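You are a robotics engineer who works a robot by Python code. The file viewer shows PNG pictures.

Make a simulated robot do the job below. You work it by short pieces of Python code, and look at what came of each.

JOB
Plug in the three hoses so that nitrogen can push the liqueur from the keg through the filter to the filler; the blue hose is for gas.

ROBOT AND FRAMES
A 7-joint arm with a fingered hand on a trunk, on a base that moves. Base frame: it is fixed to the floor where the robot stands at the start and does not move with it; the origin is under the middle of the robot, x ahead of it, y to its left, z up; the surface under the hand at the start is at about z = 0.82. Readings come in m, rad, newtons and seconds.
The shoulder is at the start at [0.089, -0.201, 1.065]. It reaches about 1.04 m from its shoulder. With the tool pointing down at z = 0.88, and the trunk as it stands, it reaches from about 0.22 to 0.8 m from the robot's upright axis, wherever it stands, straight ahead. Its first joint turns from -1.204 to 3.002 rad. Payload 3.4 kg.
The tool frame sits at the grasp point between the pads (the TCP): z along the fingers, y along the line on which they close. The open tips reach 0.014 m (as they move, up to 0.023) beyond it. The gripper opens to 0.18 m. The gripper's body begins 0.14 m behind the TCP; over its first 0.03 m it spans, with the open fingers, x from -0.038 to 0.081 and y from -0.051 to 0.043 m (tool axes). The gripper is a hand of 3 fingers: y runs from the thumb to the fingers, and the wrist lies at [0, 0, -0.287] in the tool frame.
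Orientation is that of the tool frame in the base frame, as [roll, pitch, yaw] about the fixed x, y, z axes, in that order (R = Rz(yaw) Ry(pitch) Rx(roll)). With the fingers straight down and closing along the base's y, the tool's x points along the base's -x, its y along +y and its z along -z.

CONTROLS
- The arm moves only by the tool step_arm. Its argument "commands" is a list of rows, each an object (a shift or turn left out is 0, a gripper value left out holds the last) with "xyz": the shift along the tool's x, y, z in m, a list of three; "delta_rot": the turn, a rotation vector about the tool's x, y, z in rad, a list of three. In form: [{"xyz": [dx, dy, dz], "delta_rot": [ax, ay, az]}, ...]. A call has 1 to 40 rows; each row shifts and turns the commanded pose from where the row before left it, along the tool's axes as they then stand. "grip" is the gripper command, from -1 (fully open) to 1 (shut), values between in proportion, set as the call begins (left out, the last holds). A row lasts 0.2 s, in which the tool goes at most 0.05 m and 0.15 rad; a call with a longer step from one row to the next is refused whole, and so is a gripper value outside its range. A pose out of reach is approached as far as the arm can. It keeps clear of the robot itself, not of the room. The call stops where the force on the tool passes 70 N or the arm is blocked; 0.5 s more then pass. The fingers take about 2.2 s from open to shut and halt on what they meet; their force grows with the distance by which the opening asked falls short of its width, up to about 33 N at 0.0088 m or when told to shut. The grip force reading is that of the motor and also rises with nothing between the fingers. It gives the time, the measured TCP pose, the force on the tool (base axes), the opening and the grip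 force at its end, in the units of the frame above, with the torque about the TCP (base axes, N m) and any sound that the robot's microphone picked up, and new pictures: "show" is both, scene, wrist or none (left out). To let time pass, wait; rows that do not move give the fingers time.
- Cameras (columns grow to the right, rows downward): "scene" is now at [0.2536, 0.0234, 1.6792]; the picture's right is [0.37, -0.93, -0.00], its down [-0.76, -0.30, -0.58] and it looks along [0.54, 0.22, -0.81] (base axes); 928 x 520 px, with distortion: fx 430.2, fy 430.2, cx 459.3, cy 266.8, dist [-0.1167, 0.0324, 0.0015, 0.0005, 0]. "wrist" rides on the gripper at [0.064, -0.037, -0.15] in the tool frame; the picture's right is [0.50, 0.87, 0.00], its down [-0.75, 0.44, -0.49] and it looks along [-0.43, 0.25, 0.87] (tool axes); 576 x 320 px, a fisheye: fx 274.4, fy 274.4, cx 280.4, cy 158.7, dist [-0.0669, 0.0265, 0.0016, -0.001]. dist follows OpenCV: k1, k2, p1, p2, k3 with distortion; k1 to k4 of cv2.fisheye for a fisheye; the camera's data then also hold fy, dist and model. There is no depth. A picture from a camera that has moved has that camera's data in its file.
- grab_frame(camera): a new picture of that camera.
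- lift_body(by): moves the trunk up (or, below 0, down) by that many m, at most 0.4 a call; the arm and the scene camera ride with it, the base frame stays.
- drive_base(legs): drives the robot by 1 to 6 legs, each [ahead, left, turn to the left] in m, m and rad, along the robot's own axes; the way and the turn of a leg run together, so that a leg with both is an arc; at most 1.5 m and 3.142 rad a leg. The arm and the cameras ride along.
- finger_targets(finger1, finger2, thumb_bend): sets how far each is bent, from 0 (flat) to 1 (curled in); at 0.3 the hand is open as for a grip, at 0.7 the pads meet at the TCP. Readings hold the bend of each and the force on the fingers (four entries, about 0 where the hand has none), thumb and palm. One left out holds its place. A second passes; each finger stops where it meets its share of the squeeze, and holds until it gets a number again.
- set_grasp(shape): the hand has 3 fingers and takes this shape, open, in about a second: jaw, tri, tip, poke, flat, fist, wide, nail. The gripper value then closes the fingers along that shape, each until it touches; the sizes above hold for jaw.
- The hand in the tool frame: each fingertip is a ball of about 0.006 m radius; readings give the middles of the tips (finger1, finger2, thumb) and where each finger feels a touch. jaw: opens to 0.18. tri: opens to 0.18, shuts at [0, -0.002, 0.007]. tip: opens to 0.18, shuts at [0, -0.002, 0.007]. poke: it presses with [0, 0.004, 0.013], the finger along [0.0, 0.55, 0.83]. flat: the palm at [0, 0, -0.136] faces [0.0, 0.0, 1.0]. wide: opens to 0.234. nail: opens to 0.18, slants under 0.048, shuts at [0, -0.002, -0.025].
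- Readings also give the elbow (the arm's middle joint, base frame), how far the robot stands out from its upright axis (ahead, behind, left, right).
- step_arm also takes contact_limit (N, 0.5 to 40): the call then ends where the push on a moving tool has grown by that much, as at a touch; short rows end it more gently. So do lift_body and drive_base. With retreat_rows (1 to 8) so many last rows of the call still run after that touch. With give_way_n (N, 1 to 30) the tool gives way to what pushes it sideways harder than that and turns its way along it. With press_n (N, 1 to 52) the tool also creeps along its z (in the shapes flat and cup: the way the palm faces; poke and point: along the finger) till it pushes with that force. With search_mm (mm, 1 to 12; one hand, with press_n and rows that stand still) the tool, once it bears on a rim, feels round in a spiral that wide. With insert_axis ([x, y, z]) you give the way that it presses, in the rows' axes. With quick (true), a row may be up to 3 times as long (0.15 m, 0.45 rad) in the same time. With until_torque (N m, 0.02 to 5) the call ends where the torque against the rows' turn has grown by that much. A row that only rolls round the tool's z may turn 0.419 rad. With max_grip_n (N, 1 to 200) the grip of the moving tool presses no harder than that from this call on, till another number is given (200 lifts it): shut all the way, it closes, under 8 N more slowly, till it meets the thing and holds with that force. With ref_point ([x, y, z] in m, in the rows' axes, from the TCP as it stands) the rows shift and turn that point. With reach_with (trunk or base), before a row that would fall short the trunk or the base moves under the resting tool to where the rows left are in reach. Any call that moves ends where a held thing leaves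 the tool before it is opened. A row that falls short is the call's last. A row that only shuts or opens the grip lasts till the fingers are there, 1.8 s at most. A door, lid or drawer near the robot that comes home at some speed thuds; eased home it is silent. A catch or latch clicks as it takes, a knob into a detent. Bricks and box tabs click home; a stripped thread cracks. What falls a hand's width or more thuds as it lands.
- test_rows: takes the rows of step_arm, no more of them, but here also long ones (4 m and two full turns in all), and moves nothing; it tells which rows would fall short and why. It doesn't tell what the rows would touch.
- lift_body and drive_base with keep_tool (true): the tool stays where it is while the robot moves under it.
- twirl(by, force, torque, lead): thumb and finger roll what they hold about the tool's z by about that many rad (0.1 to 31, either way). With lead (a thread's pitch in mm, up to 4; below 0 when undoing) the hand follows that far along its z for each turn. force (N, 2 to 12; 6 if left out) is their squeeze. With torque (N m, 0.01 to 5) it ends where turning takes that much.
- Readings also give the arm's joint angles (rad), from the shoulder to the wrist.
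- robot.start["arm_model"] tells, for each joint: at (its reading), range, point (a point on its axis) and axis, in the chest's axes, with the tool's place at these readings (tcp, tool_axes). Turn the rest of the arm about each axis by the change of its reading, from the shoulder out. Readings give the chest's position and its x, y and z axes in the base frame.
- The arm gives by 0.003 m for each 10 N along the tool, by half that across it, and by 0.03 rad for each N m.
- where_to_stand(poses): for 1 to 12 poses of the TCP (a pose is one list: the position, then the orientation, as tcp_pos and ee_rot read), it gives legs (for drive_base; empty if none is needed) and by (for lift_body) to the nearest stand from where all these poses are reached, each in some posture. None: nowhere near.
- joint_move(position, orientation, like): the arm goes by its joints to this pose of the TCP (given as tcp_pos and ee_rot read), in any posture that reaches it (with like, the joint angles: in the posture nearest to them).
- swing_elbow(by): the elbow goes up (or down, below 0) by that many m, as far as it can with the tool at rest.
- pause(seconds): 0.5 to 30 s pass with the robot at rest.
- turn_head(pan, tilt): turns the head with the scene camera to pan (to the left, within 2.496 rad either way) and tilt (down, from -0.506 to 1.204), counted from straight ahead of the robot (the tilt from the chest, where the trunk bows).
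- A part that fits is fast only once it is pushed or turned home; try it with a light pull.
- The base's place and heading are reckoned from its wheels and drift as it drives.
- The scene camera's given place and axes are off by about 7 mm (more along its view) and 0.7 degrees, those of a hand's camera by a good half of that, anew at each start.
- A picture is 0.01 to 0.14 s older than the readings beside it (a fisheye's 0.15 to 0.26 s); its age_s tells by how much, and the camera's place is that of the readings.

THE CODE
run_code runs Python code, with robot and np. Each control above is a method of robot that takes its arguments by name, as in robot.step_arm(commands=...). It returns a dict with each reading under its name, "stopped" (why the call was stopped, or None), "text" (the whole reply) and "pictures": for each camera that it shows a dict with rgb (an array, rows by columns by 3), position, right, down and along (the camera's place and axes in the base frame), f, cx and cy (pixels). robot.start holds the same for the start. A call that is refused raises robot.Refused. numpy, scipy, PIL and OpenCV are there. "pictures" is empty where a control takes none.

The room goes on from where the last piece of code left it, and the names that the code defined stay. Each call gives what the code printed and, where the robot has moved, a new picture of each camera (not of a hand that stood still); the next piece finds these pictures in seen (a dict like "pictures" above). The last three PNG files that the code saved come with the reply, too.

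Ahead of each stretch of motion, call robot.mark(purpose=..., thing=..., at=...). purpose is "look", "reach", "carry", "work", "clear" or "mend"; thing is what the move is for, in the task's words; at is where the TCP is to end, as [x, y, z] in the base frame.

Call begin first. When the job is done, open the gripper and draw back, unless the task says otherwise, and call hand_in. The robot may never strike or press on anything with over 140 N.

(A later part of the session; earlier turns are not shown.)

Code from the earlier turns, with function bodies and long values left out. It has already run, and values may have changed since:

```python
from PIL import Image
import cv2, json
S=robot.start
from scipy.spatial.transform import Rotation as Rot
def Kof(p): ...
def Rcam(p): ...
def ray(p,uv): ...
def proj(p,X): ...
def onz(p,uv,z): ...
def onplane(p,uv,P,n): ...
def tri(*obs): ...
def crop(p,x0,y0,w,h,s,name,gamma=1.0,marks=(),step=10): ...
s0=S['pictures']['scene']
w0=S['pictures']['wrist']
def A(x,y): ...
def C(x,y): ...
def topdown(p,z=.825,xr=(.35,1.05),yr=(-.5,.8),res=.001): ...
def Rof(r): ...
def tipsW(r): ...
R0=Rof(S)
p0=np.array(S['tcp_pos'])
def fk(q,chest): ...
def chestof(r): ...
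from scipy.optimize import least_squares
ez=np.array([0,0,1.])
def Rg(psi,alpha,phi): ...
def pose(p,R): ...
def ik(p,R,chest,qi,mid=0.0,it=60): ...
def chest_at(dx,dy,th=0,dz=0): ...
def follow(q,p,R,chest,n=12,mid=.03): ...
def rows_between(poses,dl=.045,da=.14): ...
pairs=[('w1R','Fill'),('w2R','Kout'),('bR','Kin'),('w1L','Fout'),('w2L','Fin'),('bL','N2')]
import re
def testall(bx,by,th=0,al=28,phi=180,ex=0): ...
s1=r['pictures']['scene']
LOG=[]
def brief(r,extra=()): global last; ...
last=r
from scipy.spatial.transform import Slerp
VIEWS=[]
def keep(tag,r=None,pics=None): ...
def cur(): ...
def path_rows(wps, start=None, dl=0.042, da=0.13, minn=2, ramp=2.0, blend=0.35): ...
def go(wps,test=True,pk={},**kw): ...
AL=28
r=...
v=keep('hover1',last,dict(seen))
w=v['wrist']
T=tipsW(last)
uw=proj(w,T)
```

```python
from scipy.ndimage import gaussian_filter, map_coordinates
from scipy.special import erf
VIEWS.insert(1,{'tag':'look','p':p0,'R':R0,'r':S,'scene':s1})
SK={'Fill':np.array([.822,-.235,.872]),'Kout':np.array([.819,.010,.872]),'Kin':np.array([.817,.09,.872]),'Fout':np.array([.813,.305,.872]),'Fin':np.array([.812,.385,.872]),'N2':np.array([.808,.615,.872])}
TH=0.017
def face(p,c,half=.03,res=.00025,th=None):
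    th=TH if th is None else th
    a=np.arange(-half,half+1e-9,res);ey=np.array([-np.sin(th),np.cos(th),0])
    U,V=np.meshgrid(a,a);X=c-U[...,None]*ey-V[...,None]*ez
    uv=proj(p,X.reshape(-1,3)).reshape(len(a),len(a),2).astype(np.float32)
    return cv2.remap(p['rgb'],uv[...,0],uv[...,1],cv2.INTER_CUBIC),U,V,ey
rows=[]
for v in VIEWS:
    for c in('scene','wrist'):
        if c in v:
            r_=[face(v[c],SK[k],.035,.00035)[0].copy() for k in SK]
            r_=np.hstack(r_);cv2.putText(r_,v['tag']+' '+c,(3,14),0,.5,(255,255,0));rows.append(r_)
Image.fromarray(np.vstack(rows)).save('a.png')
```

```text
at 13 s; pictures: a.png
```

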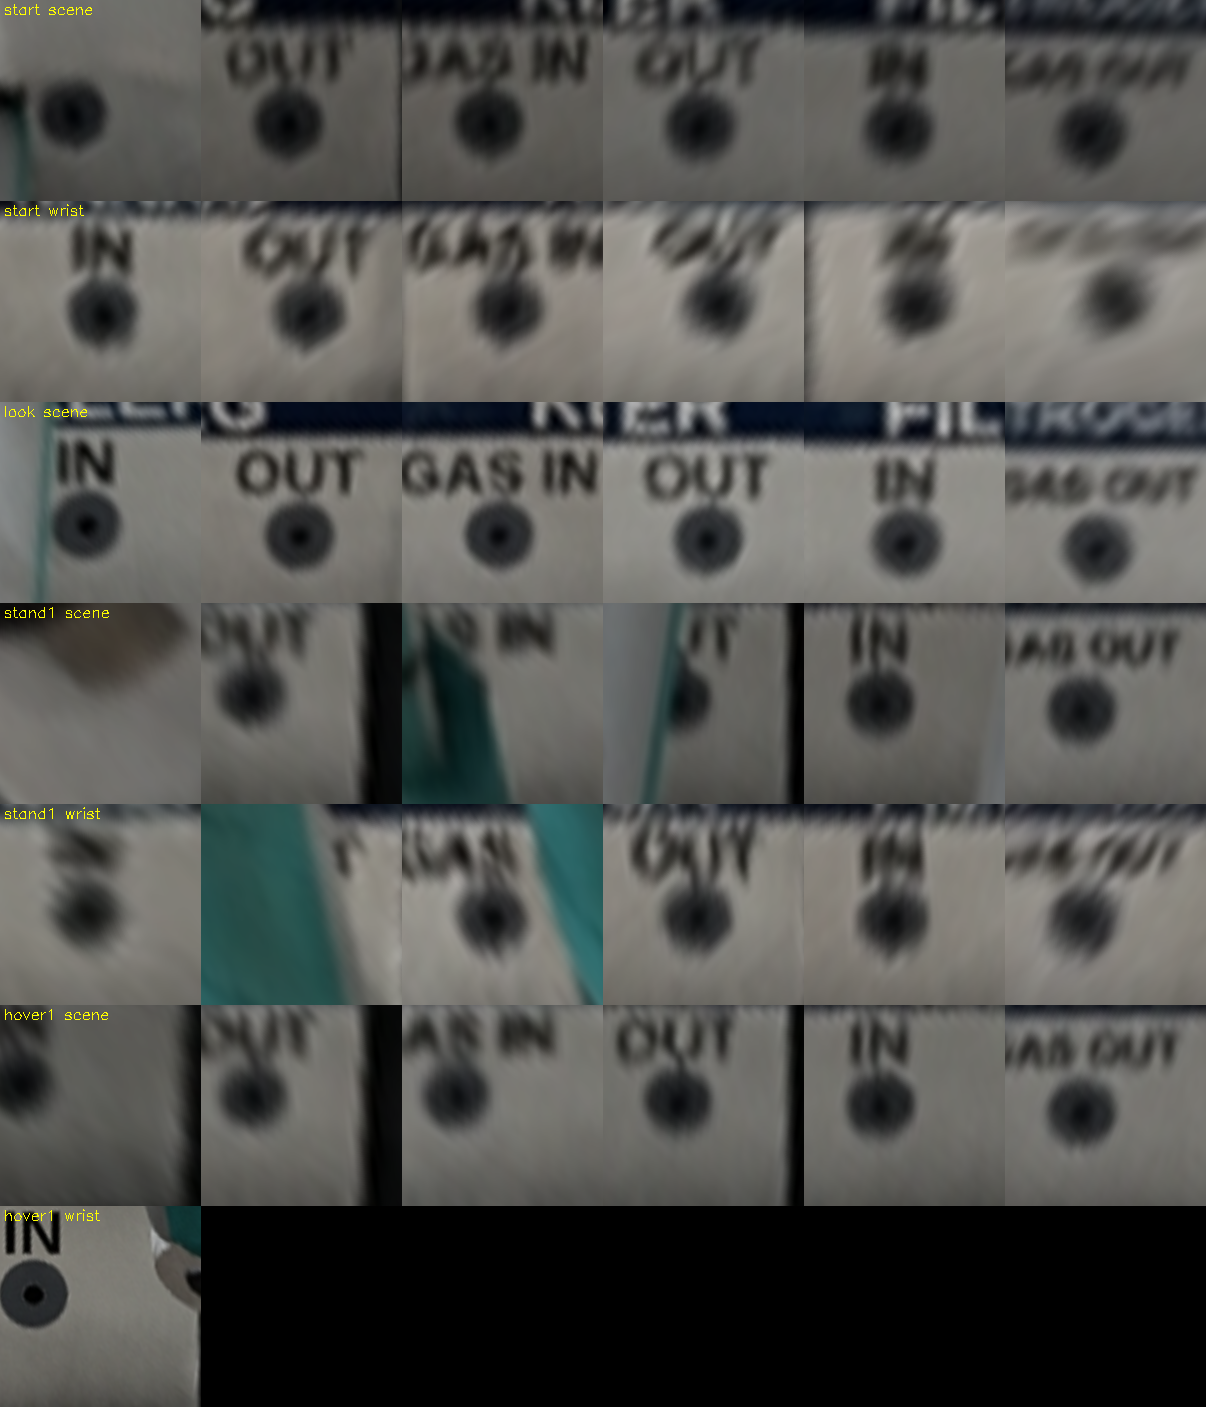

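```python
def fitdisc(p,c,search=.03,rad=.012,th=None,mask=None):
    im,U,V,ey=face(p,c,search+.016,.0004,th);g=im.astype(float).mean(2)
    # coarse: dark disc against light surround
    a=np.arange(-40,41)*.0004;rr=np.hypot(*np.meshgrid(a,a));tpl=((rr>rad)*1.-(rr<.004)*.4).astype(np.float32)
    m=cv2.matchTemplate(g.astype(np.float32),tpl,cv2.TM_CCOEFF_NORMED);_,sc,_,loc=cv2.minMaxLoc(m)
    u0=U[loc[1]+40,loc[0]+40];v0=V[loc[1]+40,loc[0]+40]
    sel=(np.hypot(U-u0,V-v0)<.0165)&(V-v0>-.0095)
    if mask=='teal':
        f=im.astype(float);bad=(f[...,1]-f[...,0]>14);bad=cv2.dilate(bad.astype(np.uint8),np.ones((7,7)))>0;sel&=~bad
    def res(x):
        r=np.hypot(U[sel]-x[0]*1e-3,V[sel]-x[1]*1e-3)*1e3
        return x[2]+x[3]*.5*(1+erf((r-x[6])/x[5]))+x[4]*.5*(1+erf((r-x[7])/x[5]))-g[sel]
    o=least_squares(res,[u0*1e3,v0*1e3,10,40,50,1.5,3.7,12],bounds=([-60,-60,-100,0,0,.2,3,10],[60,60,200,200,250,8,4.5,14]),loss='soft_l1',f_scale=5)
    X=c-o.x[0]*1e-3*ey-o.x[1]*1e-3*ez
    return proj(p,X),X,sc,o.x
vis={('start','scene'):'Fill Kout Kin Fout Fin N2',('start','wrist'):'Fill Kout Kin Fout Fin N2',('look','scene'):'Fill Kout Kin Fout Fin N2',('stand1','scene'):'Kout Fin N2',('stand1','wrist'):'Fill Kin Fout Fin N2',('hover1','scene'):'Fill Kout Kin Fout Fin N2',('hover1','wrist'):'Fill'}
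OBS=[]
for v in VIEWS:
    for c in('scene','wrist'):
        for k in vis.get((v['tag'],c),'').split():
            uv,X,sc,x=fitdisc(v[c],SK[k]);OBS.append((v,c,k,uv));print(v['tag'],c,k,uv,X,round(sc,2),x[5:])
for v in VIEWS:
    if 'wrist' in v: print(v['R'].T@(v['wrist']['position']-v['p']),(v['R'].T@Rcam(v['wrist'])).T.ravel())
```

```text
start scene Fill [664.3734 321.36  ] [ 0.8218 -0.225   0.8672] 0.91 [ 2.6304  3.4125 11.649 ]
start scene Kout [558.1276 289.2489] [0.8189 0.0144 0.8636] 0.92 [ 2.6242  3.2948 11.7547]
start scene Kin [523.981  278.9225] [0.8169 0.0947 0.8641] 0.92 [ 2.8119  3.     11.7461]
start scene Fout [438.5188 253.3236] [0.813  0.3062 0.8627] 0.91 [ 3.2666  3.5638 11.7449]
start scene Fin [407.999  244.2022] [0.812  0.387  0.8615] 0.89 [ 3.242   3.6812 11.4605]
start scene N2 [326.6798 219.9251] [0.8079 0.6199 0.8599] 0.91 [ 3.5299  3.2795 11.6401]
start wrist Fill [153.4622 150.8357] [ 0.822  -0.2358  0.8676] 0.91 [ 2.7738  3.9982 11.8848]
start wrist Kout [248.869  196.0555] [0.819  0.0074 0.8677] 0.88 [ 3.1551  3.1194 11.8444]
start wrist Kin [279.873  209.3936] [0.817  0.0881 0.8689] 0.88 [ 3.3047  3.4704 11.6193]
start wrist Fout [349.5051 237.2744] [0.8131 0.2995 0.8709] 0.85 [ 3.7614  4.1862 11.4933]
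start wrist Fin [370.8471 245.1218] [0.8121 0.3805 0.8705] 0.84 [ 3.9515  4.4951 11.2958]
start wrist N2 [418.4089 261.7228] [0.8081 0.6114 0.8719] 0.88 [ 4.6456  3.     10.8408]
look scene Fill [838.4565 483.1321] [ 0.8219 -0.2296  0.8642] 0.9 [ 2.1004  3.     11.9735]
look scene Kout [773.4258 356.276 ] [0.819  0.0107 0.8601] 0.93 [ 2.0207  3.1586 11.863 ]
look scene Kin [753.898  318.2428] [0.817  0.091  0.8606] 0.93 [ 1.9849  3.1297 11.803 ]
look scene Fout [704.8968 227.1052] [0.813  0.3033 0.8588] 0.92 [ 2.1109  3.2125 11.8136]
look scene Fin [687.4958 195.9508] [0.812  0.3843 0.8577] 0.91 [ 2.7678  3.     11.763 ]
look scene N2 [641.1619 116.4475] [0.808  0.6178 0.8553] 0.93 [ 2.8866  3.     11.5721]
stand1 scene Kout [501.1031 312.1626] [0.8187 0.0274 0.8752] 0.86 [ 3.3055  4.2988 11.4148]
stand1 scene Fin [347.9843 378.0822] [0.8119 0.3934 0.872 ] 0.91 [ 2.4599  3.6329 11.5372]
stand1 scene N2 [238.6839 424.0104] [0.8079 0.6233 0.8695] 0.93 [ 2.6282  3.5437 11.7723]
stand1 wrist Fill [43.4661 53.0392] [ 0.8219 -0.2305  0.8686] 0.88 [ 4.3306  3.5644 11.3694]
stand1 wrist Kin [138.0812 100.3371] [0.8169 0.0933 0.8671] 0.88 [ 2.9792  3.8934 11.9194]
stand1 wrist Fout [225.778  142.9334] [0.813  0.3073 0.8672] 0.89 [ 3.0182  3.9395 11.7895]
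stand1 wrist Fin [260.7612 159.6702] [0.8119 0.3889 0.8664] 0.89 [ 3.1898  4.2309 11.7418]
stand1 wrist N2 [348.7726 200.9981] [0.8079 0.6227 0.8662] 0.9 [ 3.164   4.5    11.7115]
hover1 scene Fill [583.1026 275.9617] [ 0.8215 -0.2066  0.8799] 0.86 [ 3.3744  4.4372 11.2963]
hover1 scene Kout [500.5484 312.4648] [0.8187 0.0269 0.8752] 0.86 [ 3.3506  3.3084 11.3416]
hover1 scene Kin [469.9368 325.8697] [0.8167 0.1061 0.8754] 0.88 [ 3.0605  3.5461 11.357 ]
hover1 scene Fout [382.5279 363.7351] [0.8128 0.3138 0.8733] 0.9 [ 2.8214  3.7708 11.4107]
hover1 scene Fin [346.6681 378.9924] [0.8119 0.3934 0.8721] 0.91 [ 2.5416  3.4187 11.5454]
hover1 scene N2 [237.2003 425.2348] [0.8079 0.6233 0.8695] 0.93 [ 2.5855  3.966  11.6864]
hover1 wrist Fill [464.6653  98.1938] [ 0.8216 -0.2116  0.8762] 0.92 [ 0.5882  3.2701 11.9125]
[ 0.0635 -0.0372 -0.1512] [ 0.4995  0.8663  0.0002 -0.7539  0.4348 -0.4926 -0.4268  0.2459  0.8703]
[ 0.0649 -0.0359 -0.1524] [ 0.5006  0.8657  0.0002 -0.7541  0.4362 -0.491  -0.4252  0.2456  0.8711]
[ 0.0651 -0.0363 -0.1508] [ 0.499   0.8666  0.0003 -0.7545  0.4347 -0.4917 -0.4263  0.2451  0.8707]
at 13 s; pictures: none, as the robot has not moved
```

```python
for i in range(3):
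    g=robot.grab_frame(camera='wrist');print(list(g.keys()),g['text'][:200]);pw=g['pictures']['wrist'];print(pw['position'],pw['along'])
names=list(SK)
def corr(p,d):
    # d: offset (mm, camera axes) and turn (mrad, camera axes)
    R=Rcam(p);R2=R@Rot.from_rotvec(d[3:6]*1e-3).as_matrix()
    return {**p,'position':p['position']+R@d[:3]*1e-3,'right':R2[:,0],'down':R2[:,1],'along':R2[:,2]}
def moved(p,b):
    Rz=Rot.from_euler('z',b[2]*1e-3).as_matrix()
    return {**p,'position':Rz@p['position']+np.array([b[0],b[1],0])*1e-3,'right':Rz@p['right'],'down':Rz@p['down'],'along':Rz@p['along']}
def cam(v,c,x):
    p=corr(v[c],x[0:6] if c=='scene' else x[6:12])
    return moved(p,x[12:15]) if v['tag'] in('start','look') else p
def socks(x):
    th,x0,z=x[15:18];ys=dict(zip(names,x[18:24]))
    return {k:np.array([x0-np.tan(th)*ys[k],ys[k],z]) for k in names}
def resid(x):
    sk=socks(x);r=[]
    for v,c,k,uv in OBS: r+=list((proj(cam(v,c,x),sk[k])-uv)/.3)
    r+=list(x[0:3]/[4,4,7])+list(x[3:6]/9)+list(x[6:9]/[2.5,2.5,4])+list(x[9:12]/5)+list(x[12:15]/[20,20,20])
    r+=[(x[20]-x[19]-.08)/.0003,(x[22]-x[21]-.08)/.0003]
    return np.array(r)
x0=np.r_[np.zeros(15),.017,.818,.868,[SK[k][1] for k in names]]
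o=least_squares(resid,x0,x_scale='jac');XB=o.x;cov=np.linalg.inv(o.jac.T@o.jac);sd=np.sqrt(np.diag(cov))
print(XB,sd,sep='\n');print(o.fun[:2*len(OBS)]*.3)
print(socks(XB))
```

```text
['stopped', 'text', 'taken', 'pictures'] taken
[ 0.6933 -0.1803  1.0201] [ 0.3128 -0.7598 -0.5699]
['stopped', 'text', 'taken', 'pictures'] taken
[ 0.6933 -0.1803  1.0201] [ 0.3128 -0.7598 -0.5699]
['stopped', 'text', 'taken', 'pictures'] taken
[ 0.6933 -0.1803  1.0201] [ 0.3128 -0.7598 -0.5699]
[ 2.4681  1.2143 -3.5462  2.8142  1.0828 -1.5309 -0.9274  3.3467  5.8006  1.3878  5.1601 -7.2798  3.8162  8.7805  2.7778  0.0259  0.8204  0.8728 -0.2172
  0.0216  0.1015  0.3109  0.3908  0.62  ]
[1.7781 1.6793 1.9658 1.4777 1.744  1.9942 1.5295 1.4986 2.1214 1.4226 1.8307 1.7444 0.8076 1.8347 1.2937 0.0022 0.0022 0.0037 0.0024 0.0017 0.0016 0.0013
 0.0013 0.0018]
[ 0.0336  0.0639  0.1655  0.0598  0.0928  0.0712  0.2217  0.0337  0.1298 -0.0115  0.2059  0.0152 -0.0612  0.2737  0.0269  0.0731  0.0899  0.0786  0.1316
 -0.0894  0.1606 -0.0464  0.056  -0.1538 -0.1322 -0.0109  0.0488  0.0049 -0.1649 -0.1453  0.0266 -0.0089 -0.0326 -0.1082  0.0943 -0.0963  0.1415 -0.0791
 -0.1367  0.0595 -0.0292  0.0573  0.1162 -0.1323  0.0323 -0.0994 -0.1522 -0.0597 -0.1529 -0.0531 -0.0676  0.0529 -0.1458  0.0033 -0.0389 -0.0063 -0.0592
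 -0.0006 -0.0969 -0.0203 -0.1271  0.0725 -0.0657  0.0565 -0.0537  0.0737]
{'Fill': array([ 0.826 , -0.2172,  0.8728]), 'Kout': array([0.8198, 0.0216, 0.8728]), 'Kin': array([0.8178, 0.1015, 0.8728]), 'Fout': array([0.8123, 0.3109, 0.8728]), 'Fin': array([0.8103, 0.3908, 0.8728]), 'N2': array([0.8043, 0.62  , 0.8728])}
at 13 s; pictures: none, as the robot has not moved
```

```python
SK=socks(XB);TH=XB[15];nF=np.array([np.cos(TH),np.sin(TH),0])
v=VIEWS[-1];w=cam(v,'wrist',XB);sc=cam(v,'scene',XB)
for uv in [(501,22.5),(400.5,96.5),(572,122.5),(552.5,88.5)]: print(onplane(w,uv,SK['Fill'],nF))
for uv in [(561,296.3),(597.3,279.8),(607.7,251),(568,268.3)]: print('s',onplane(sc,uv,SK['Fill'],nF))
print(fitdisc(w,SK['Fill'],.005))
print('tips',proj(w,tipsW(last)))
def plugpts(c,psi,Rc=.0105,L=.03,pin=.015,roll=0,pitch=0):
    d=Rot.from_euler('yz',[-pitch,psi],degrees=True).apply([1,0,0]);l=np.cross(ez,d);l/=np.linalg.norm(l);u=np.cross(d,l)
    a=np.radians(np.arange(6)*60+roll);ring=Rc*(np.cos(a)[:,None]*l+np.sin(a)[:,None]*u)
    return c+d*L/2+ring,c-d*L/2+ring,c+d*(L/2+pin),c+d*L/2
def drawplug(p,c,psi,x0,y0,wd,ht,s,name=None,gamma=.8,**k):
    x0=int(max(0,min(x0,p['rgb'].shape[1]-wd)));y0=int(max(0,min(y0,p['rgb'].shape[0]-ht)))
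    im=crop(p,x0,y0,wd,ht,s,None,gamma);F,B,tip,base=plugpts(c,psi,**k)
    f=lambda X:tuple(((proj(p,X)-[x0,y0]+.5)*s).astype(int).tolist())
    for i in range(6):
        for a,b in[(F[i],F[(i+1)%6]),(B[i],B[(i+1)%6]),(F[i],B[i])]: cv2.line(im,f(a),f(b),(255,0,0),1)
    cv2.line(im,f(tip),f(base),(0,255,0),1)
    if name: Image.fromarray(im).save(name)
    return im
crop(w,295,55,65,55,20,'a.png',1.3,step=5)
```

```text
[ 0.8245 -0.1577  0.8252]
[ 0.8275 -0.276   0.8238]
[ 0.8245 -0.1586  0.9333]
[ 0.8245 -0.1581  0.9076]
s [ 0.8245 -0.1603  0.8239]
s [ 0.8276 -0.2782  0.8236]
s [ 0.8276 -0.277   0.9346]
s [ 0.8245 -0.1566  0.934 ]
(array([464.6557,  98.1741]), array([ 0.826 , -0.2171,  0.8728]), 0.9264650940895081, array([-0.0593,  0.0555,  0.9382, 42.0657, 75.6316,  0.5994,  3.3344, 12.1319]))
tips [[287.5101 127.4045]
 [278.3447 143.0006]
 [215.2453 100.1767]]
at 13 s; pictures: a.png
```

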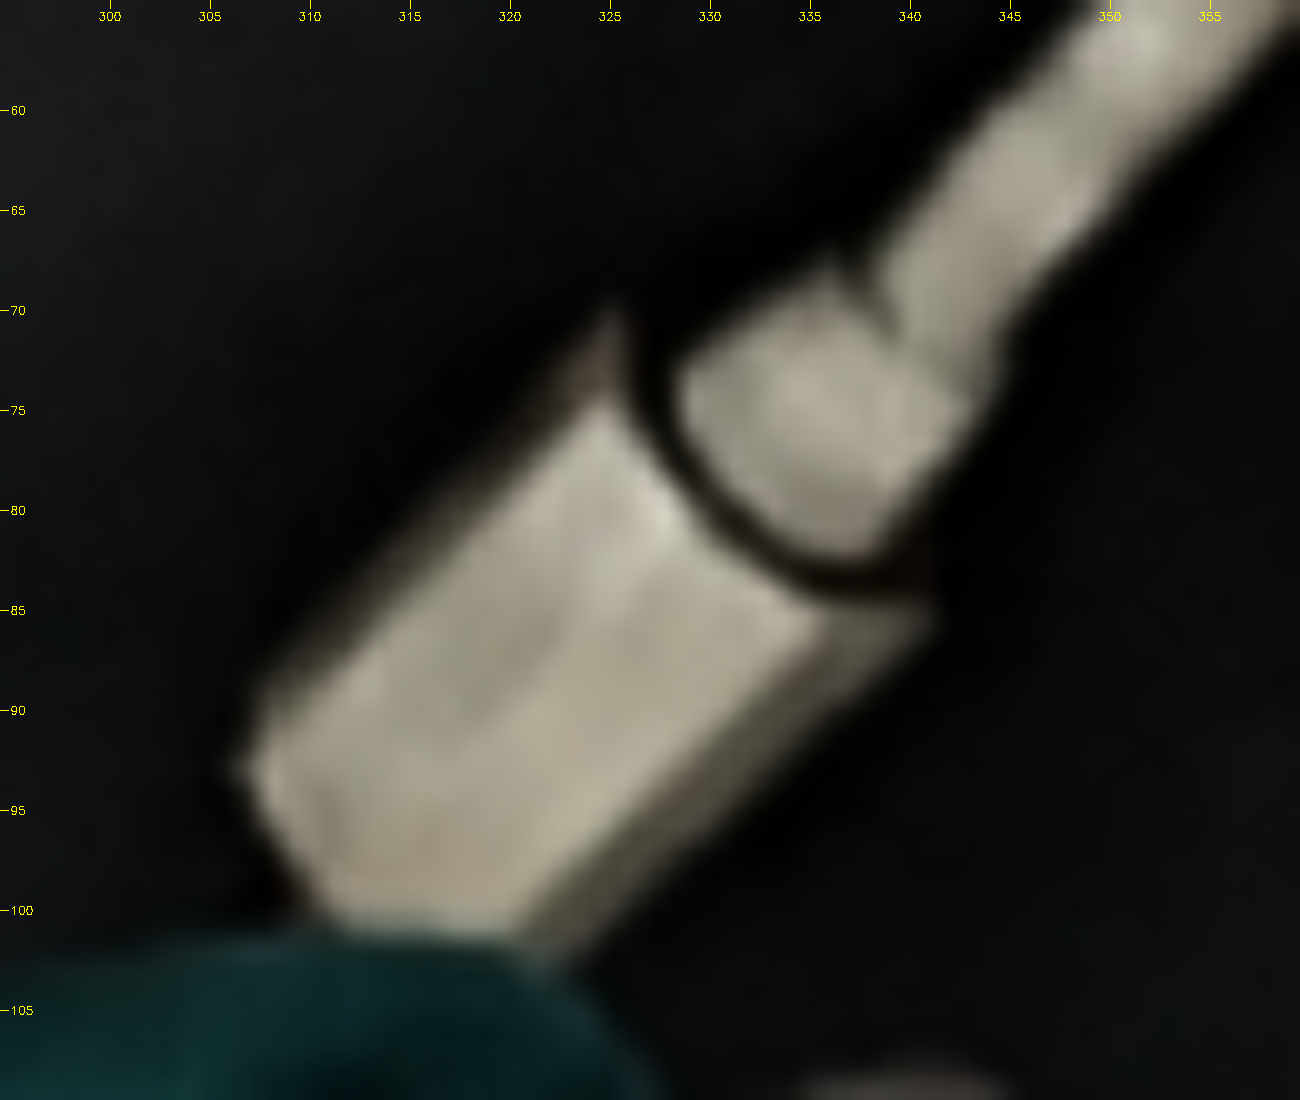

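```python
ZT=.8232
for z in (.832,.836,.841):
    print(z,[onz(w,uv,z) for uv in [(325,69.5),(341.5,85.5),(306,92.5),(324,75),(335.5,85),(323,102.5),(340.5,70.5),(355,55)]])
a=onz(w,(325,69.5),.833);b=onz(w,(341.5,85.5),.833);rear=(a+b)/2;print(rear,np.linalg.norm(a-b))
psi=-85;d=np.array([np.cos(np.radians(psi)),np.sin(np.radians(psi)),0])
c=rear+d*.015;c[2]=ZT+.009
i1=drawplug(w,c,psi,290,55,70,60,14,Rc=.0105)
i2=drawplug(sc,c,psi,605,270,35,30,28,Rc=.0105)
Image.fromarray(np.hstack([i1,i2])).save('a.png');print(c)
```

```text
0.832 [array([ 0.7583, -0.2996,  0.832 ]), array([ 0.7788, -0.3025,  0.832 ]), array([ 0.7617, -0.3312,  0.832 ]), array([ 0.7612, -0.3046,  0.832 ]), array([ 0.7749, -0.3058,  0.832 ]), array([ 0.7799, -0.3294,  0.832 ]), array([ 0.768 , -0.2912,  0.832 ]), array([ 0.7663, -0.2714,  0.832 ])]
0.836 [array([ 0.757 , -0.2971,  0.836 ]), array([ 0.777, -0.3  ,  0.836]), array([ 0.7603, -0.3281,  0.836 ]), array([ 0.7598, -0.3021,  0.836 ]), array([ 0.7732, -0.3033,  0.836 ]), array([ 0.7781, -0.3264,  0.836 ]), array([ 0.7665, -0.2889,  0.836 ]), array([ 0.7648, -0.2695,  0.836 ])]
0.841 [array([ 0.7553, -0.2941,  0.841 ]), array([ 0.7748, -0.2969,  0.841 ]), array([ 0.7585, -0.3243,  0.841 ]), array([ 0.7581, -0.2989,  0.841 ]), array([ 0.7711, -0.3001,  0.841 ]), array([ 0.7758, -0.3226,  0.841 ]), array([ 0.7646, -0.2862,  0.841 ]), array([ 0.7629, -0.2673,  0.841 ])]
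[ 0.7682 -0.3004  0.833 ] 0.020619333141783304
[ 0.7695 -0.3153  0.8322]
at 13 s; pictures: a.png
```

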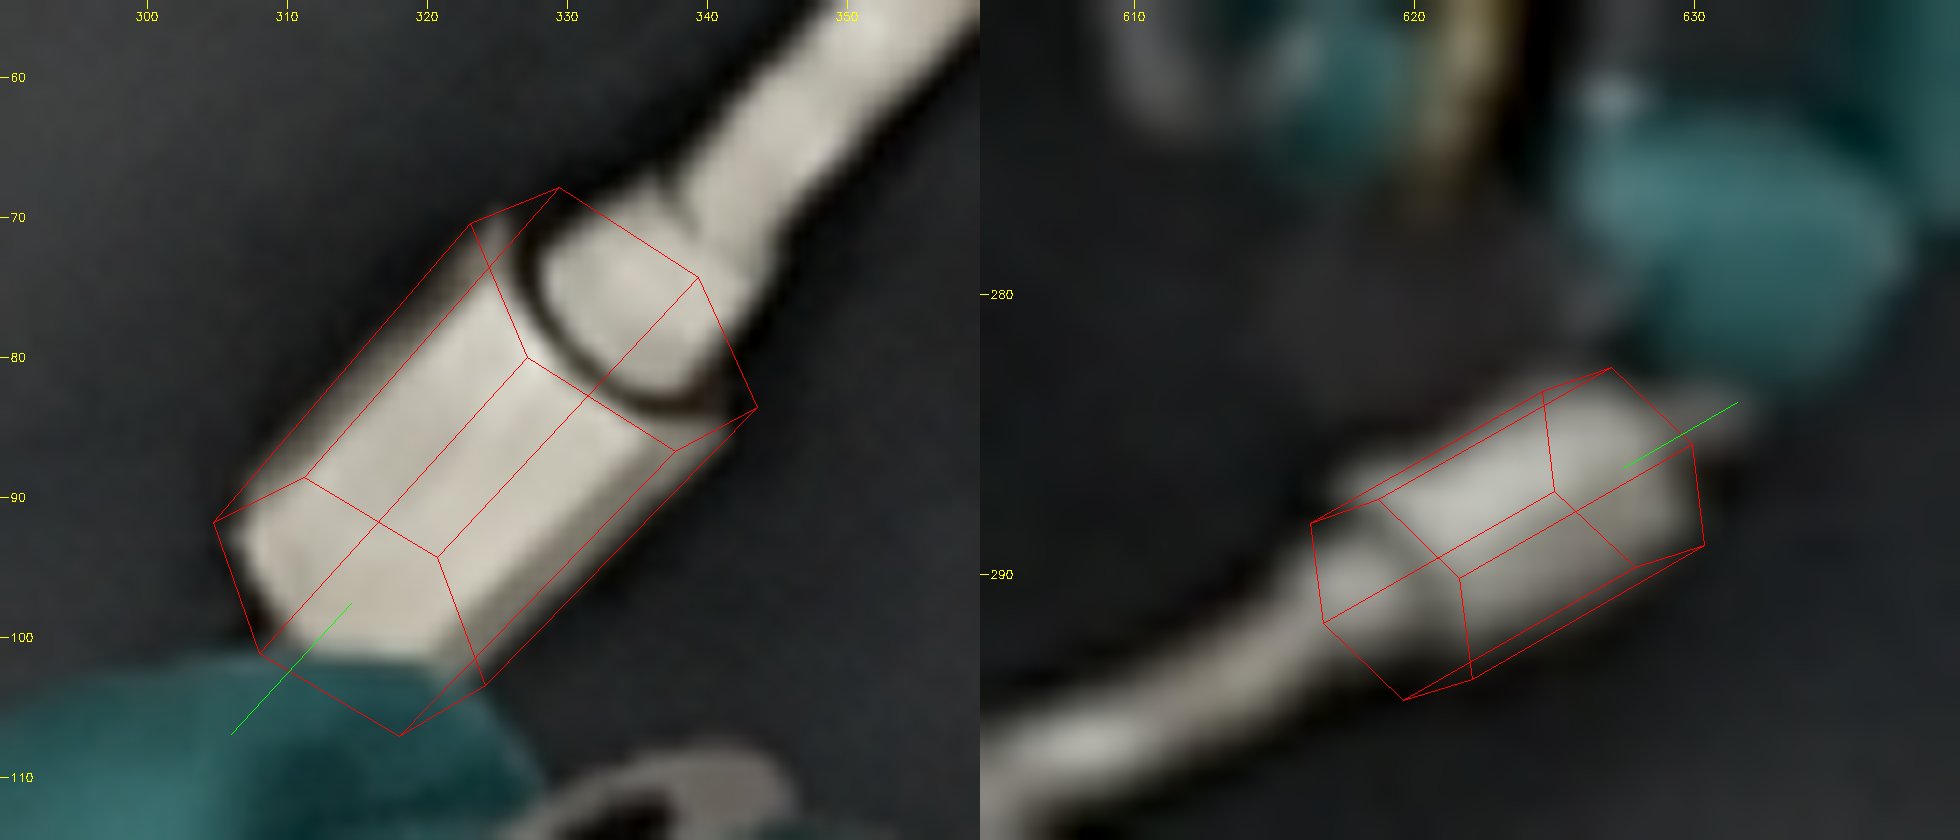

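```python
P,R=cur()
def tool(X): return (np.array(X)-P)@R
nf1=R@np.array([-.5,.866,0]);nth=R@np.array([1.,0,0])
for n,uv,nn in [('f1 dip',(333,125),nf1),('f1 pip',(404,158),nf1),('f1 bulb',(301,120),nf1),('f1 bulb top',(314,120),nf1),('th dip',(177,109),nth),('th pip',(93,138),nth),('th bulb',(199,98),nth)]:
    t=tool(onplane(w,uv,P,nn));print(n,t,np.hypot(*t[:2]))
for n,a,b in [('f1',(632,278.3),(301,120)),('f2',(640.3,271.5),(278.5,157)),('th',(654,291),(199,98))]:
    X,e=tri((sc,a),(w,b));t=tool(X);print(n,t,np.hypot(*t[:2]),e)
# overlay: trial bulb as a cylinder with round end on each distal link
def bulb(tip,az,sl=20,off=.006,rad=.012,h0=.006,h1=.02):
    er=np.array([np.cos(az),np.sin(az),0]);et=np.array([-np.sin(az),np.cos(az),0]);s=np.radians(sl)
    up=np.sin(s)*er-np.cos(s)*ez;out=np.cos(s)*er+np.sin(s)*ez;a=np.linspace(0,2*np.pi,25)
    return [tip+off*out+h*up+r*(np.cos(a)[:,None]*out+np.sin(a)[:,None]*et) for h,r in[(h1,rad),(h0,rad),(h0-.006,rad*.866),(h0-.0104,rad*.5)]]
im=crop(w,165,65,190,130,9,None,.7)
for tip,az in zip(np.array(last['fingertips']),np.radians([30,150,270])):
    for ring in bulb(tip,az,sl=20 if az<4 else 12):
        u=((proj(w,P+ring@R.T)-[165,65]+.5)*9).astype(np.int32);cv2.polylines(im,[u],True,(255,0,0),1)
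Image.fromarray(im).save('a.png')
```

```text
f1 dip [ 0.0278  0.016  -0.0179] 0.03208865976025017
f1 pip [ 0.0443  0.0256 -0.0696] 0.05112554934691972
f1 bulb [0.0134 0.0077 0.0097] 0.015422722185141262
f1 bulb top [0.0201 0.0116 0.    ] 0.023218800626264385
th dip [-0.     -0.0573 -0.0277] 0.05734620959331822
th pip [ 0.     -0.0741 -0.0774] 0.07411349739419008
th bulb [-0.     -0.0526 -0.0025] 0.052621042503376465
f1 [0.0094 0.0112 0.0188] 0.01461567477483178 [0.0015 0.0015]
f2 [-0.015   0.0081  0.0077] 0.017069698421758935 [0.0003 0.0003]
th [ 0.0003 -0.0525 -0.0034] 0.05247970649169133 [0.0001 0.0001]
at 13 s; pictures: a.png
```

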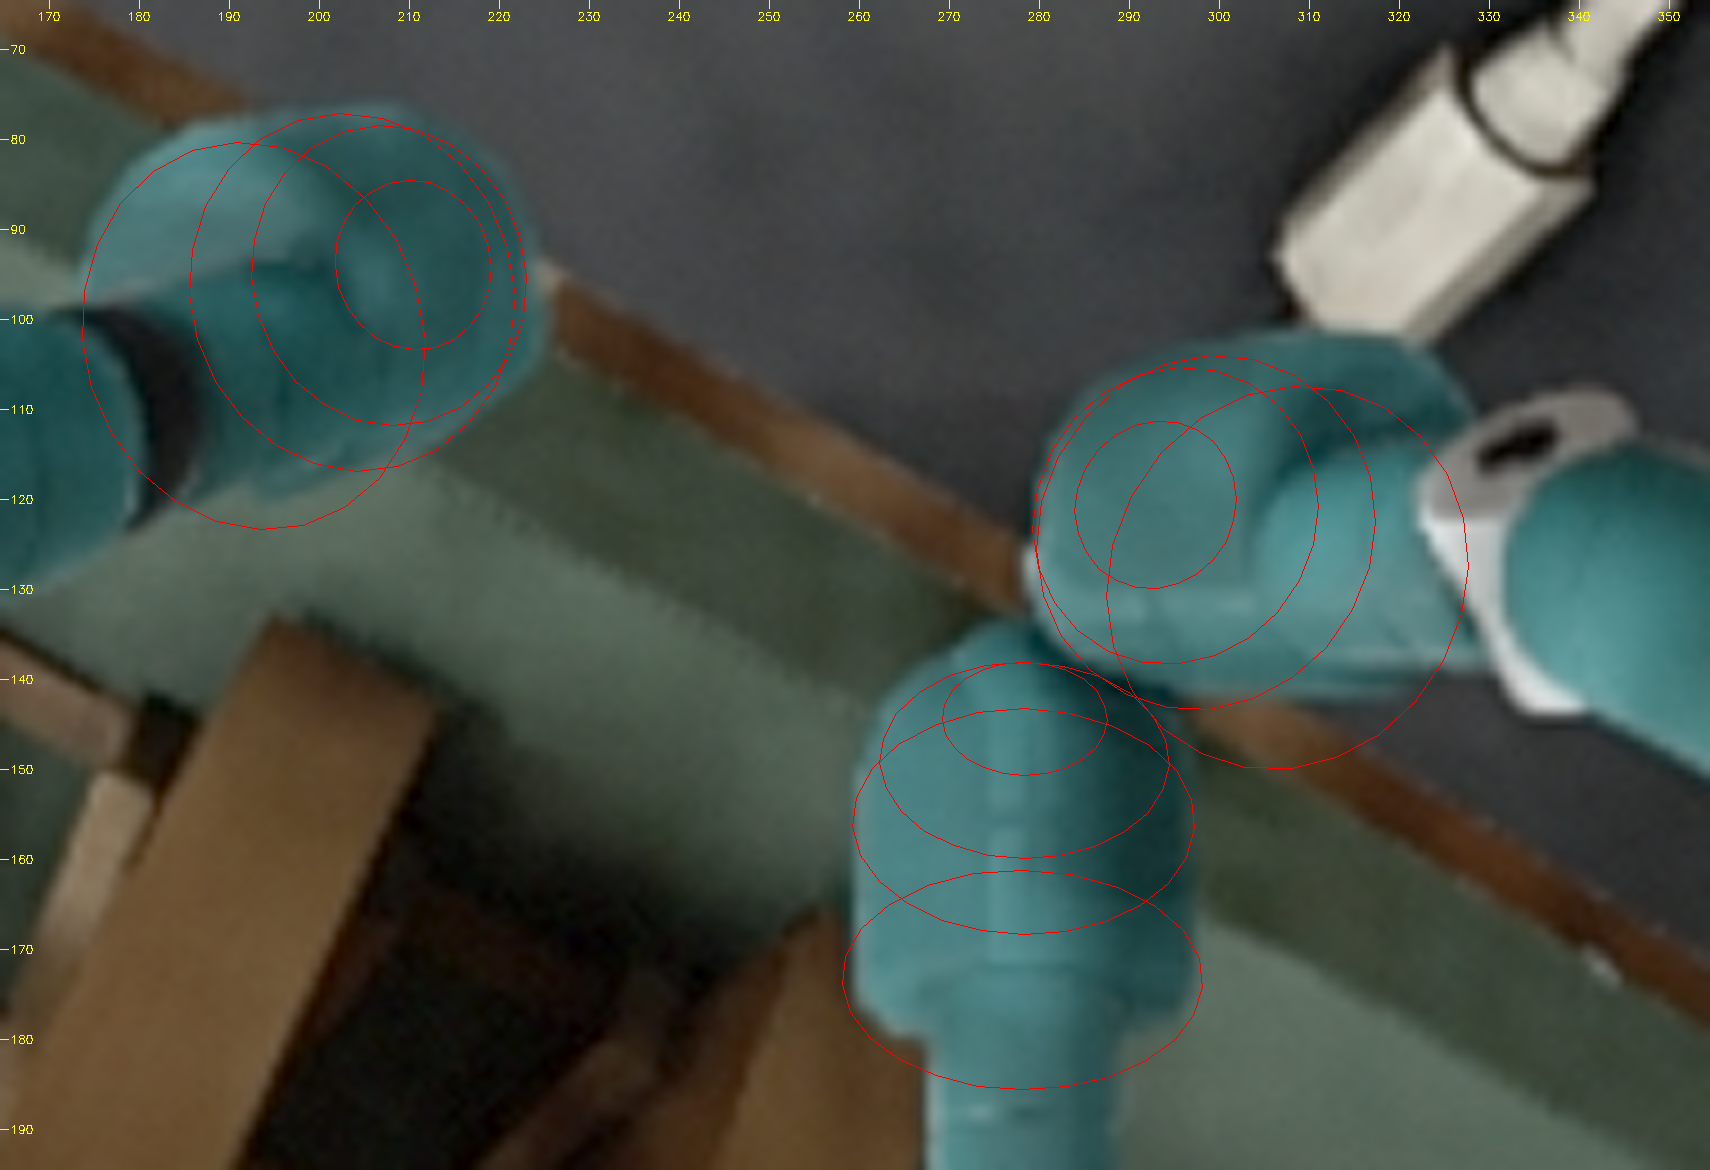

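```python
AL=7;PHI=210
fT=np.array([np.cos(np.radians(PHI)),np.sin(np.radians(PHI)),0])
CT=.009*fT+np.array([0,0,.007])   # pinch point in the tool frame
def dvec(psi): return np.array([np.cos(np.radians(psi)),np.sin(np.radians(psi)),0])
def grasp_pose(c,psi,back=.007,dz=0):
    R=Rg(psi,AL,PHI);return np.array(c)-back*dvec(psi)+[0,0,dz]-R@CT,R
cP=np.array([.7695,-.3153,.8327]);psiP=-86
pg,Rgp=grasp_pose(cP,psiP);print(pg)
robot.mark(purpose='reach',thing='right plug of the rear white hose',at=[float(x) for x in pg])
r=go([(pg+[0,0,.045],Rgp)])
if r: r=robot.finger_targets(finger1=.12,finger2=.6,thumb_bend=.6);brief(r)
```

```text
[ 0.7683 -0.2986  0.8386]
{'stopped': None, 't': 15.3, 'tcp_pos': [0.7696, -0.3003, 0.8872], 'ee_rot': [-3.078, 0.125, 2.15], 'force': [0.7, -0.6, 0.4], 'torque': [-0.02, 0.01, -0.02], 'finger_gap': 0.0327, 'gripper_force': 0.0, 'bend': [0.7, 0.7, 0.53], 'finger forces': [0.0, 0.0, 0.0, 0.1, 0.0, 0.0], 'fingertips': [[0.0058, 0.0025, 0.007], [-0.0065, 0.0032, 0.0077], [-0.0003, -0.0441, 0.0068]], 'joint angles': [2.058, 0.759, -2.457, 0.051, -0.949, 1.606, 1.826]}
  + out of reach, approached as far as the arm can row 8 (row 8: joint 4 at its end (1 is at the shoulder); short by 0.003 m and 0.035 rad)
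  + joints allow a turn about the tool's z of [1.047, -4.887]
err mm [ 1.2709 -1.7451  3.649 ] deg [-0.9902 -0.5042 -1.015 ]
{'stopped': None, 't': 16.8, 'tcp_pos': [0.7695, -0.3006, 0.8862], 'ee_rot': [-3.078, 0.125, 2.15], 'force': [-0.6, -0.2, -0.6], 'torque': [-0.01, -0.01, 0.02], 'finger_gap': 0.1137, 'gripper_force': 0.1, 'bend': [0.2, 0.6, 0.6], 'finger forces': [0.1, 0.0, 0.0, 0.0, 0.0, 0.1], 'fingertips': [[0.0956, 0.056, -0.0001], [-0.0249, 0.0132, 0.0079], [-0.0003, -0.0287, 0.0066]], 'joint angles': [2.058, 0.759, -2.454, 0.054, -0.953, 1.604, 1.827]}
  + mean force [0.04, -0.07, -0.11]
at 17 s; pictures: scene, wrist
```

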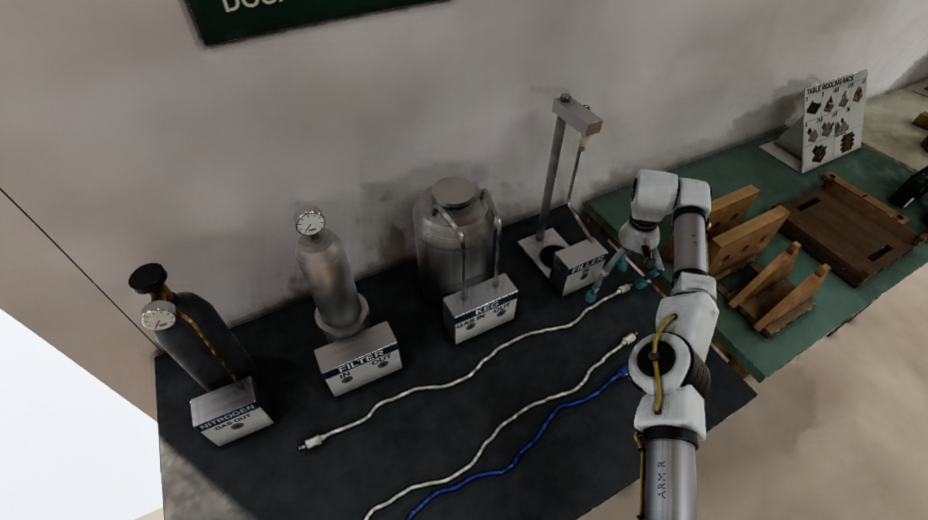

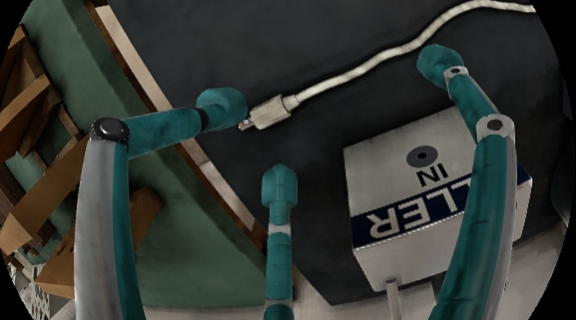

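```python
v=keep('hover2',last,dict(seen));w=cam(v,'wrist',XB);sc=cam(v,'scene',XB)
sB=cam(VIEWS[3],'scene',XB);sA=cam(VIEWS[0],'scene',XB)
print(VIEWS[3]['tag'])
PL={'w1R':(cP,-86),'w2R':(onz(sB,(629,339),.8327),-80),'bR':(onz(sB,(625,370),.8327),-82),'w1L':(onz(sA,(357,265.5),.8327),94),'w2L':(onz(sA,(281.5,323.2),.8327),99),'bL':(onz(sA,(248.7,329.7),.8327),98)}
print(PL)
def sock_pose(k,gap):
    R=Rg(np.degrees(TH),AL,PHI);return SK[k]-nF*(.022+gap)-R@CT,R
def testall(dx,dy):
  off=np.array([dx,dy,0]);out=[]
  for a,b in pairs:
    p,R=grasp_pose(*PL[a]);s,Rs=sock_pose(b,0)
    ps=[(p+[0,0,.06],R),(p,R),(p+[0,0,.05],R),(s-[.05,0,0],Rs),(s+[.025,0,0],Rs)]
    ps=[cur()]+[(P-off,R) for P,R in ps]
    t=robot.test_rows(commands=rows_between(ps,.1,.3))['text']
    m=re.search(r'row ([\d, ]+) \(row \d+: (.*?) at its end.*?short by ([\d.]+) m and ([\d.]+)',t)
    out.append(a+':'+('ok' if 'every row' in t else (str(m.groups()) if m else t[:120])))
  print(dx,dy,' | '.join(out))
for dx,dy in [(0,-.1),(.03,-.05),(.03,-.1),(.05,-.03),(.05,-.06),(.0,.05)]: testall(dx,dy)
for n,a,b in [('N2 gauge',(313,106),(157,316)),('filter gauge',(434,100),(309,223))]: print(n,tri((sA,a),(sB,b)))
print('filler head',tri((cam(VIEWS[1],'scene',XB),(860,89)),(sB,(309,223))))
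i1=drawplug(w,cP,psiP,225,80,90,65,14,Rc=.0105,name='a.png')
uv,X,_,x=fitdisc(w,SK['Fill'],.008);print(uv,X,x)
```

```text
hover1
{'w1R': (array([ 0.7695, -0.3153,  0.8327]), -86), 'w2R': (array([ 0.6444, -0.2289,  0.8327]), -80), 'bR': (array([ 0.5851, -0.1681,  0.8327]), -82), 'w1L': (array([0.7305, 0.4964, 0.8327]), 94), 'w2L': (array([0.5238, 0.5769, 0.8327]), 99), 'bL': (array([0.4799, 0.6384, 0.8327]), 98)}
0 -0.1 w1R:ok | w2R:ok | bR:ok | w1L:('3, 4, 5, 6, 7, 8, 9, 10, 11, 12, 13, 14, 15, 16', 'joint 3, 7', '0.071', '0.244') | w2L:('2, 3, 4, 5, 6, 7, 8, 9, 10, 11, 12, 13, 14, 15', 'joint 3, 7', '0.01', '0.035') | bL:('2, 3, 4, 5, 6, 7, 8, 9, 10, 11, 12, 13, 14, 15, 19, 20', 'joint 3, 7', '0.019', '0.052')
0.03 -0.05 w1R:ok | w2R:ok | bR:ok | w1L:('3, 4, 5, 6, 7, 8, 9, 10, 11, 12, 13, 14, 15, 16', 'joint 3, 7', '0.066', '0.244') | w2L:('2, 3, 4, 5, 6, 7, 8, 9, 10, 11, 12, 13, 14, 15', 'joint 3, 7', '0.008', '0.017') | bL:('2, 3, 4, 5, 6, 7, 8, 9, 10, 11, 12, 13, 14, 15, 20', 'joint 7', '0.02', '0.052')
0.03 -0.1 w1R:ok | w2R:ok | bR:ok | w1L:('3, 4, 5, 6, 7, 8, 9, 10, 11, 12, 13, 14, 15, 16', 'joint 3, 7', '0.075', '0.262') | w2L:('2, 3, 4, 5, 6, 7, 8, 9, 10, 11, 12, 13, 14, 15', 'joint 3, 7', '0.012', '0.035') | bL:('2, 3, 4, 5, 6, 7, 8, 9, 10, 11, 12, 13, 14, 15, 19, 20', 'joint 3, 7', '0.021', '0.052')
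0.05 -0.03 w1R:ok | w2R:ok | bR:ok | w1L:('3, 4, 5, 6, 7, 8, 9, 10, 11, 12, 13, 14, 15, 16', 'joint 3, 7', '0.064', '0.244') | w2L:('2, 3, 4, 5, 6, 7, 8, 9, 10, 11, 12, 13, 14, 15', 'joint 3, 7', '0.007', '0.017') | bL:('2, 3, 4, 5, 6, 7, 8, 9, 10, 11, 12, 13, 14, 15', 'joint 7', '0.019', '0.052')
0.05 -0.06 w1R:ok | w2R:ok | bR:ok | w1L:('3, 4, 5, 6, 7, 8, 9, 10, 11, 12, 13, 14, 15, 16', 'joint 3, 7', '0.069', '0.244') | w2L:('2, 3, 4, 5, 6, 7, 8, 9, 10, 11, 12, 13, 14, 15', 'joint 3, 7', '0.009', '0.035') | bL:('2, 3, 4, 5, 6, 7, 8, 9, 10, 11, 12, 13, 14, 15', 'joint 3, 7', '0.018', '0.052')
0.0 0.05 w1R:('1, 2, 3, 4, 5, 10', 'joint 3, 4', '0.047', '0.035') | w2R:ok | bR:ok | w1L:('3, 4, 5, 6, 7, 8, 9, 10, 11, 12, 13, 14, 15, 16', 'joint 7', '0.051', '0.209') | w2L:('3, 4, 5, 6, 7, 8, 9, 10, 11, 12, 13, 14, 15, 16', 'joint 3, 7', '0.074', '0.262') | bL:('2, 3, 4, 5, 6, 7, 8, 9, 10, 11, 12, 13, 14, 15', 'joint 3, 7', '0.006', '0.017')
N2 gauge (array([0.8809, 0.6258, 1.1562]), array([0.0016, 0.0016]))
filter gauge (array([0.9201, 0.3544, 1.2074]), array([0.0011, 0.0011]))
filler head (array([0.9179, 0.3543, 1.2089]), array([0.0009, 0.0009]))
[421.5237 155.6511] [ 0.8261 -0.2195  0.874 ] [ 2.3265 -1.2148  1.3358 41.207  74.6858  0.7268  3.2743 12.0306]
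at 17 s; pictures: scene, wrist, a.png
```

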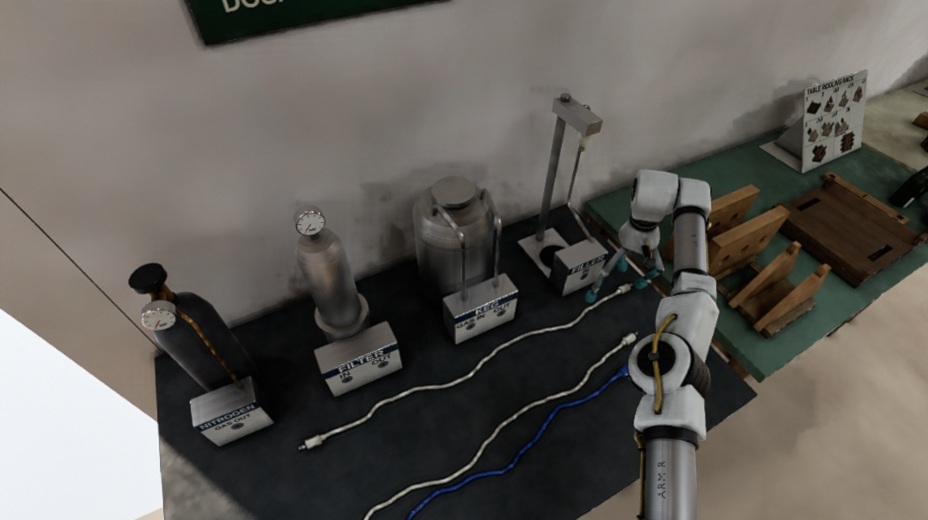

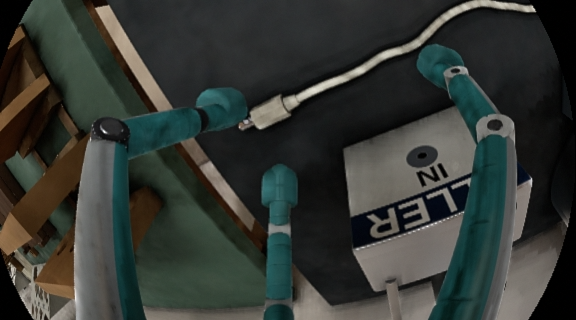

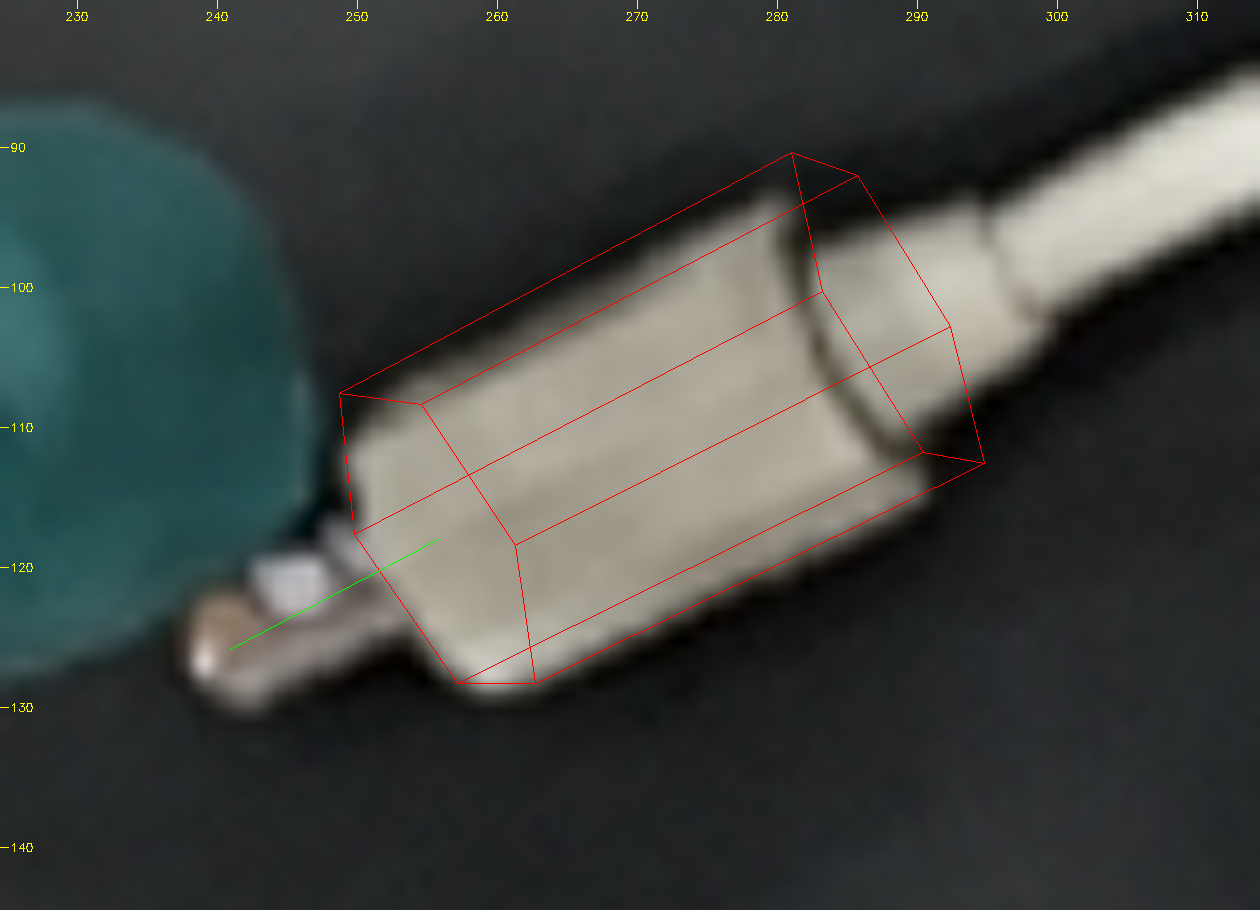

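```python
r=robot.drive_base(legs=[[.03,-.08,0]],keep_tool=True);brief(r,['robot x, y, heading','trunk travel left (down, up)'])
v=keep('hover3');w=cam(v,'wrist',XB)
uv,X,_,x=fitdisc(w,SK['Fill'],.012);print(uv,X,x)
i1=drawplug(w,cP,psiP,225,80,90,65,14,Rc=.0105,name='a.png')
```

```text
{'stopped': None, 't': 19.2, 'tcp_pos': [0.7659, -0.2984, 0.8856], 'ee_rot': [-3.078, 0.127, 2.15], 'force': [0.7, -0.1, 1.1], 'torque': [0.01, -0.02, -0.02], 'finger_gap': 0.124, 'gripper_force': 0.0, 'bend': [0.12, 0.6, 0.6], 'finger forces': [0.0, 0.1, 0.0, 0.0, 0.0, 0.1], 'fingertips': [[0.1044, 0.0605, -0.0045], [-0.0249, 0.0147, 0.0076], [-0.0003, -0.0287, 0.0066]], 'joint angles': [2.48, 0.991, -2.517, 0.909, -1.22, 1.468, 2.316], 'robot x, y, heading': [0.1262, 0.3239, 0.003], 'trunk travel left (down, up)': [-0.176, 0.367]}
[418.6281 161.5579] [ 0.8261 -0.2217  0.8738] [ 4.5187 -0.9537  1.126  35.6775 69.8694  0.7194  3.2391 12.0076]
at 19 s; pictures: scene, wrist, a.png
```

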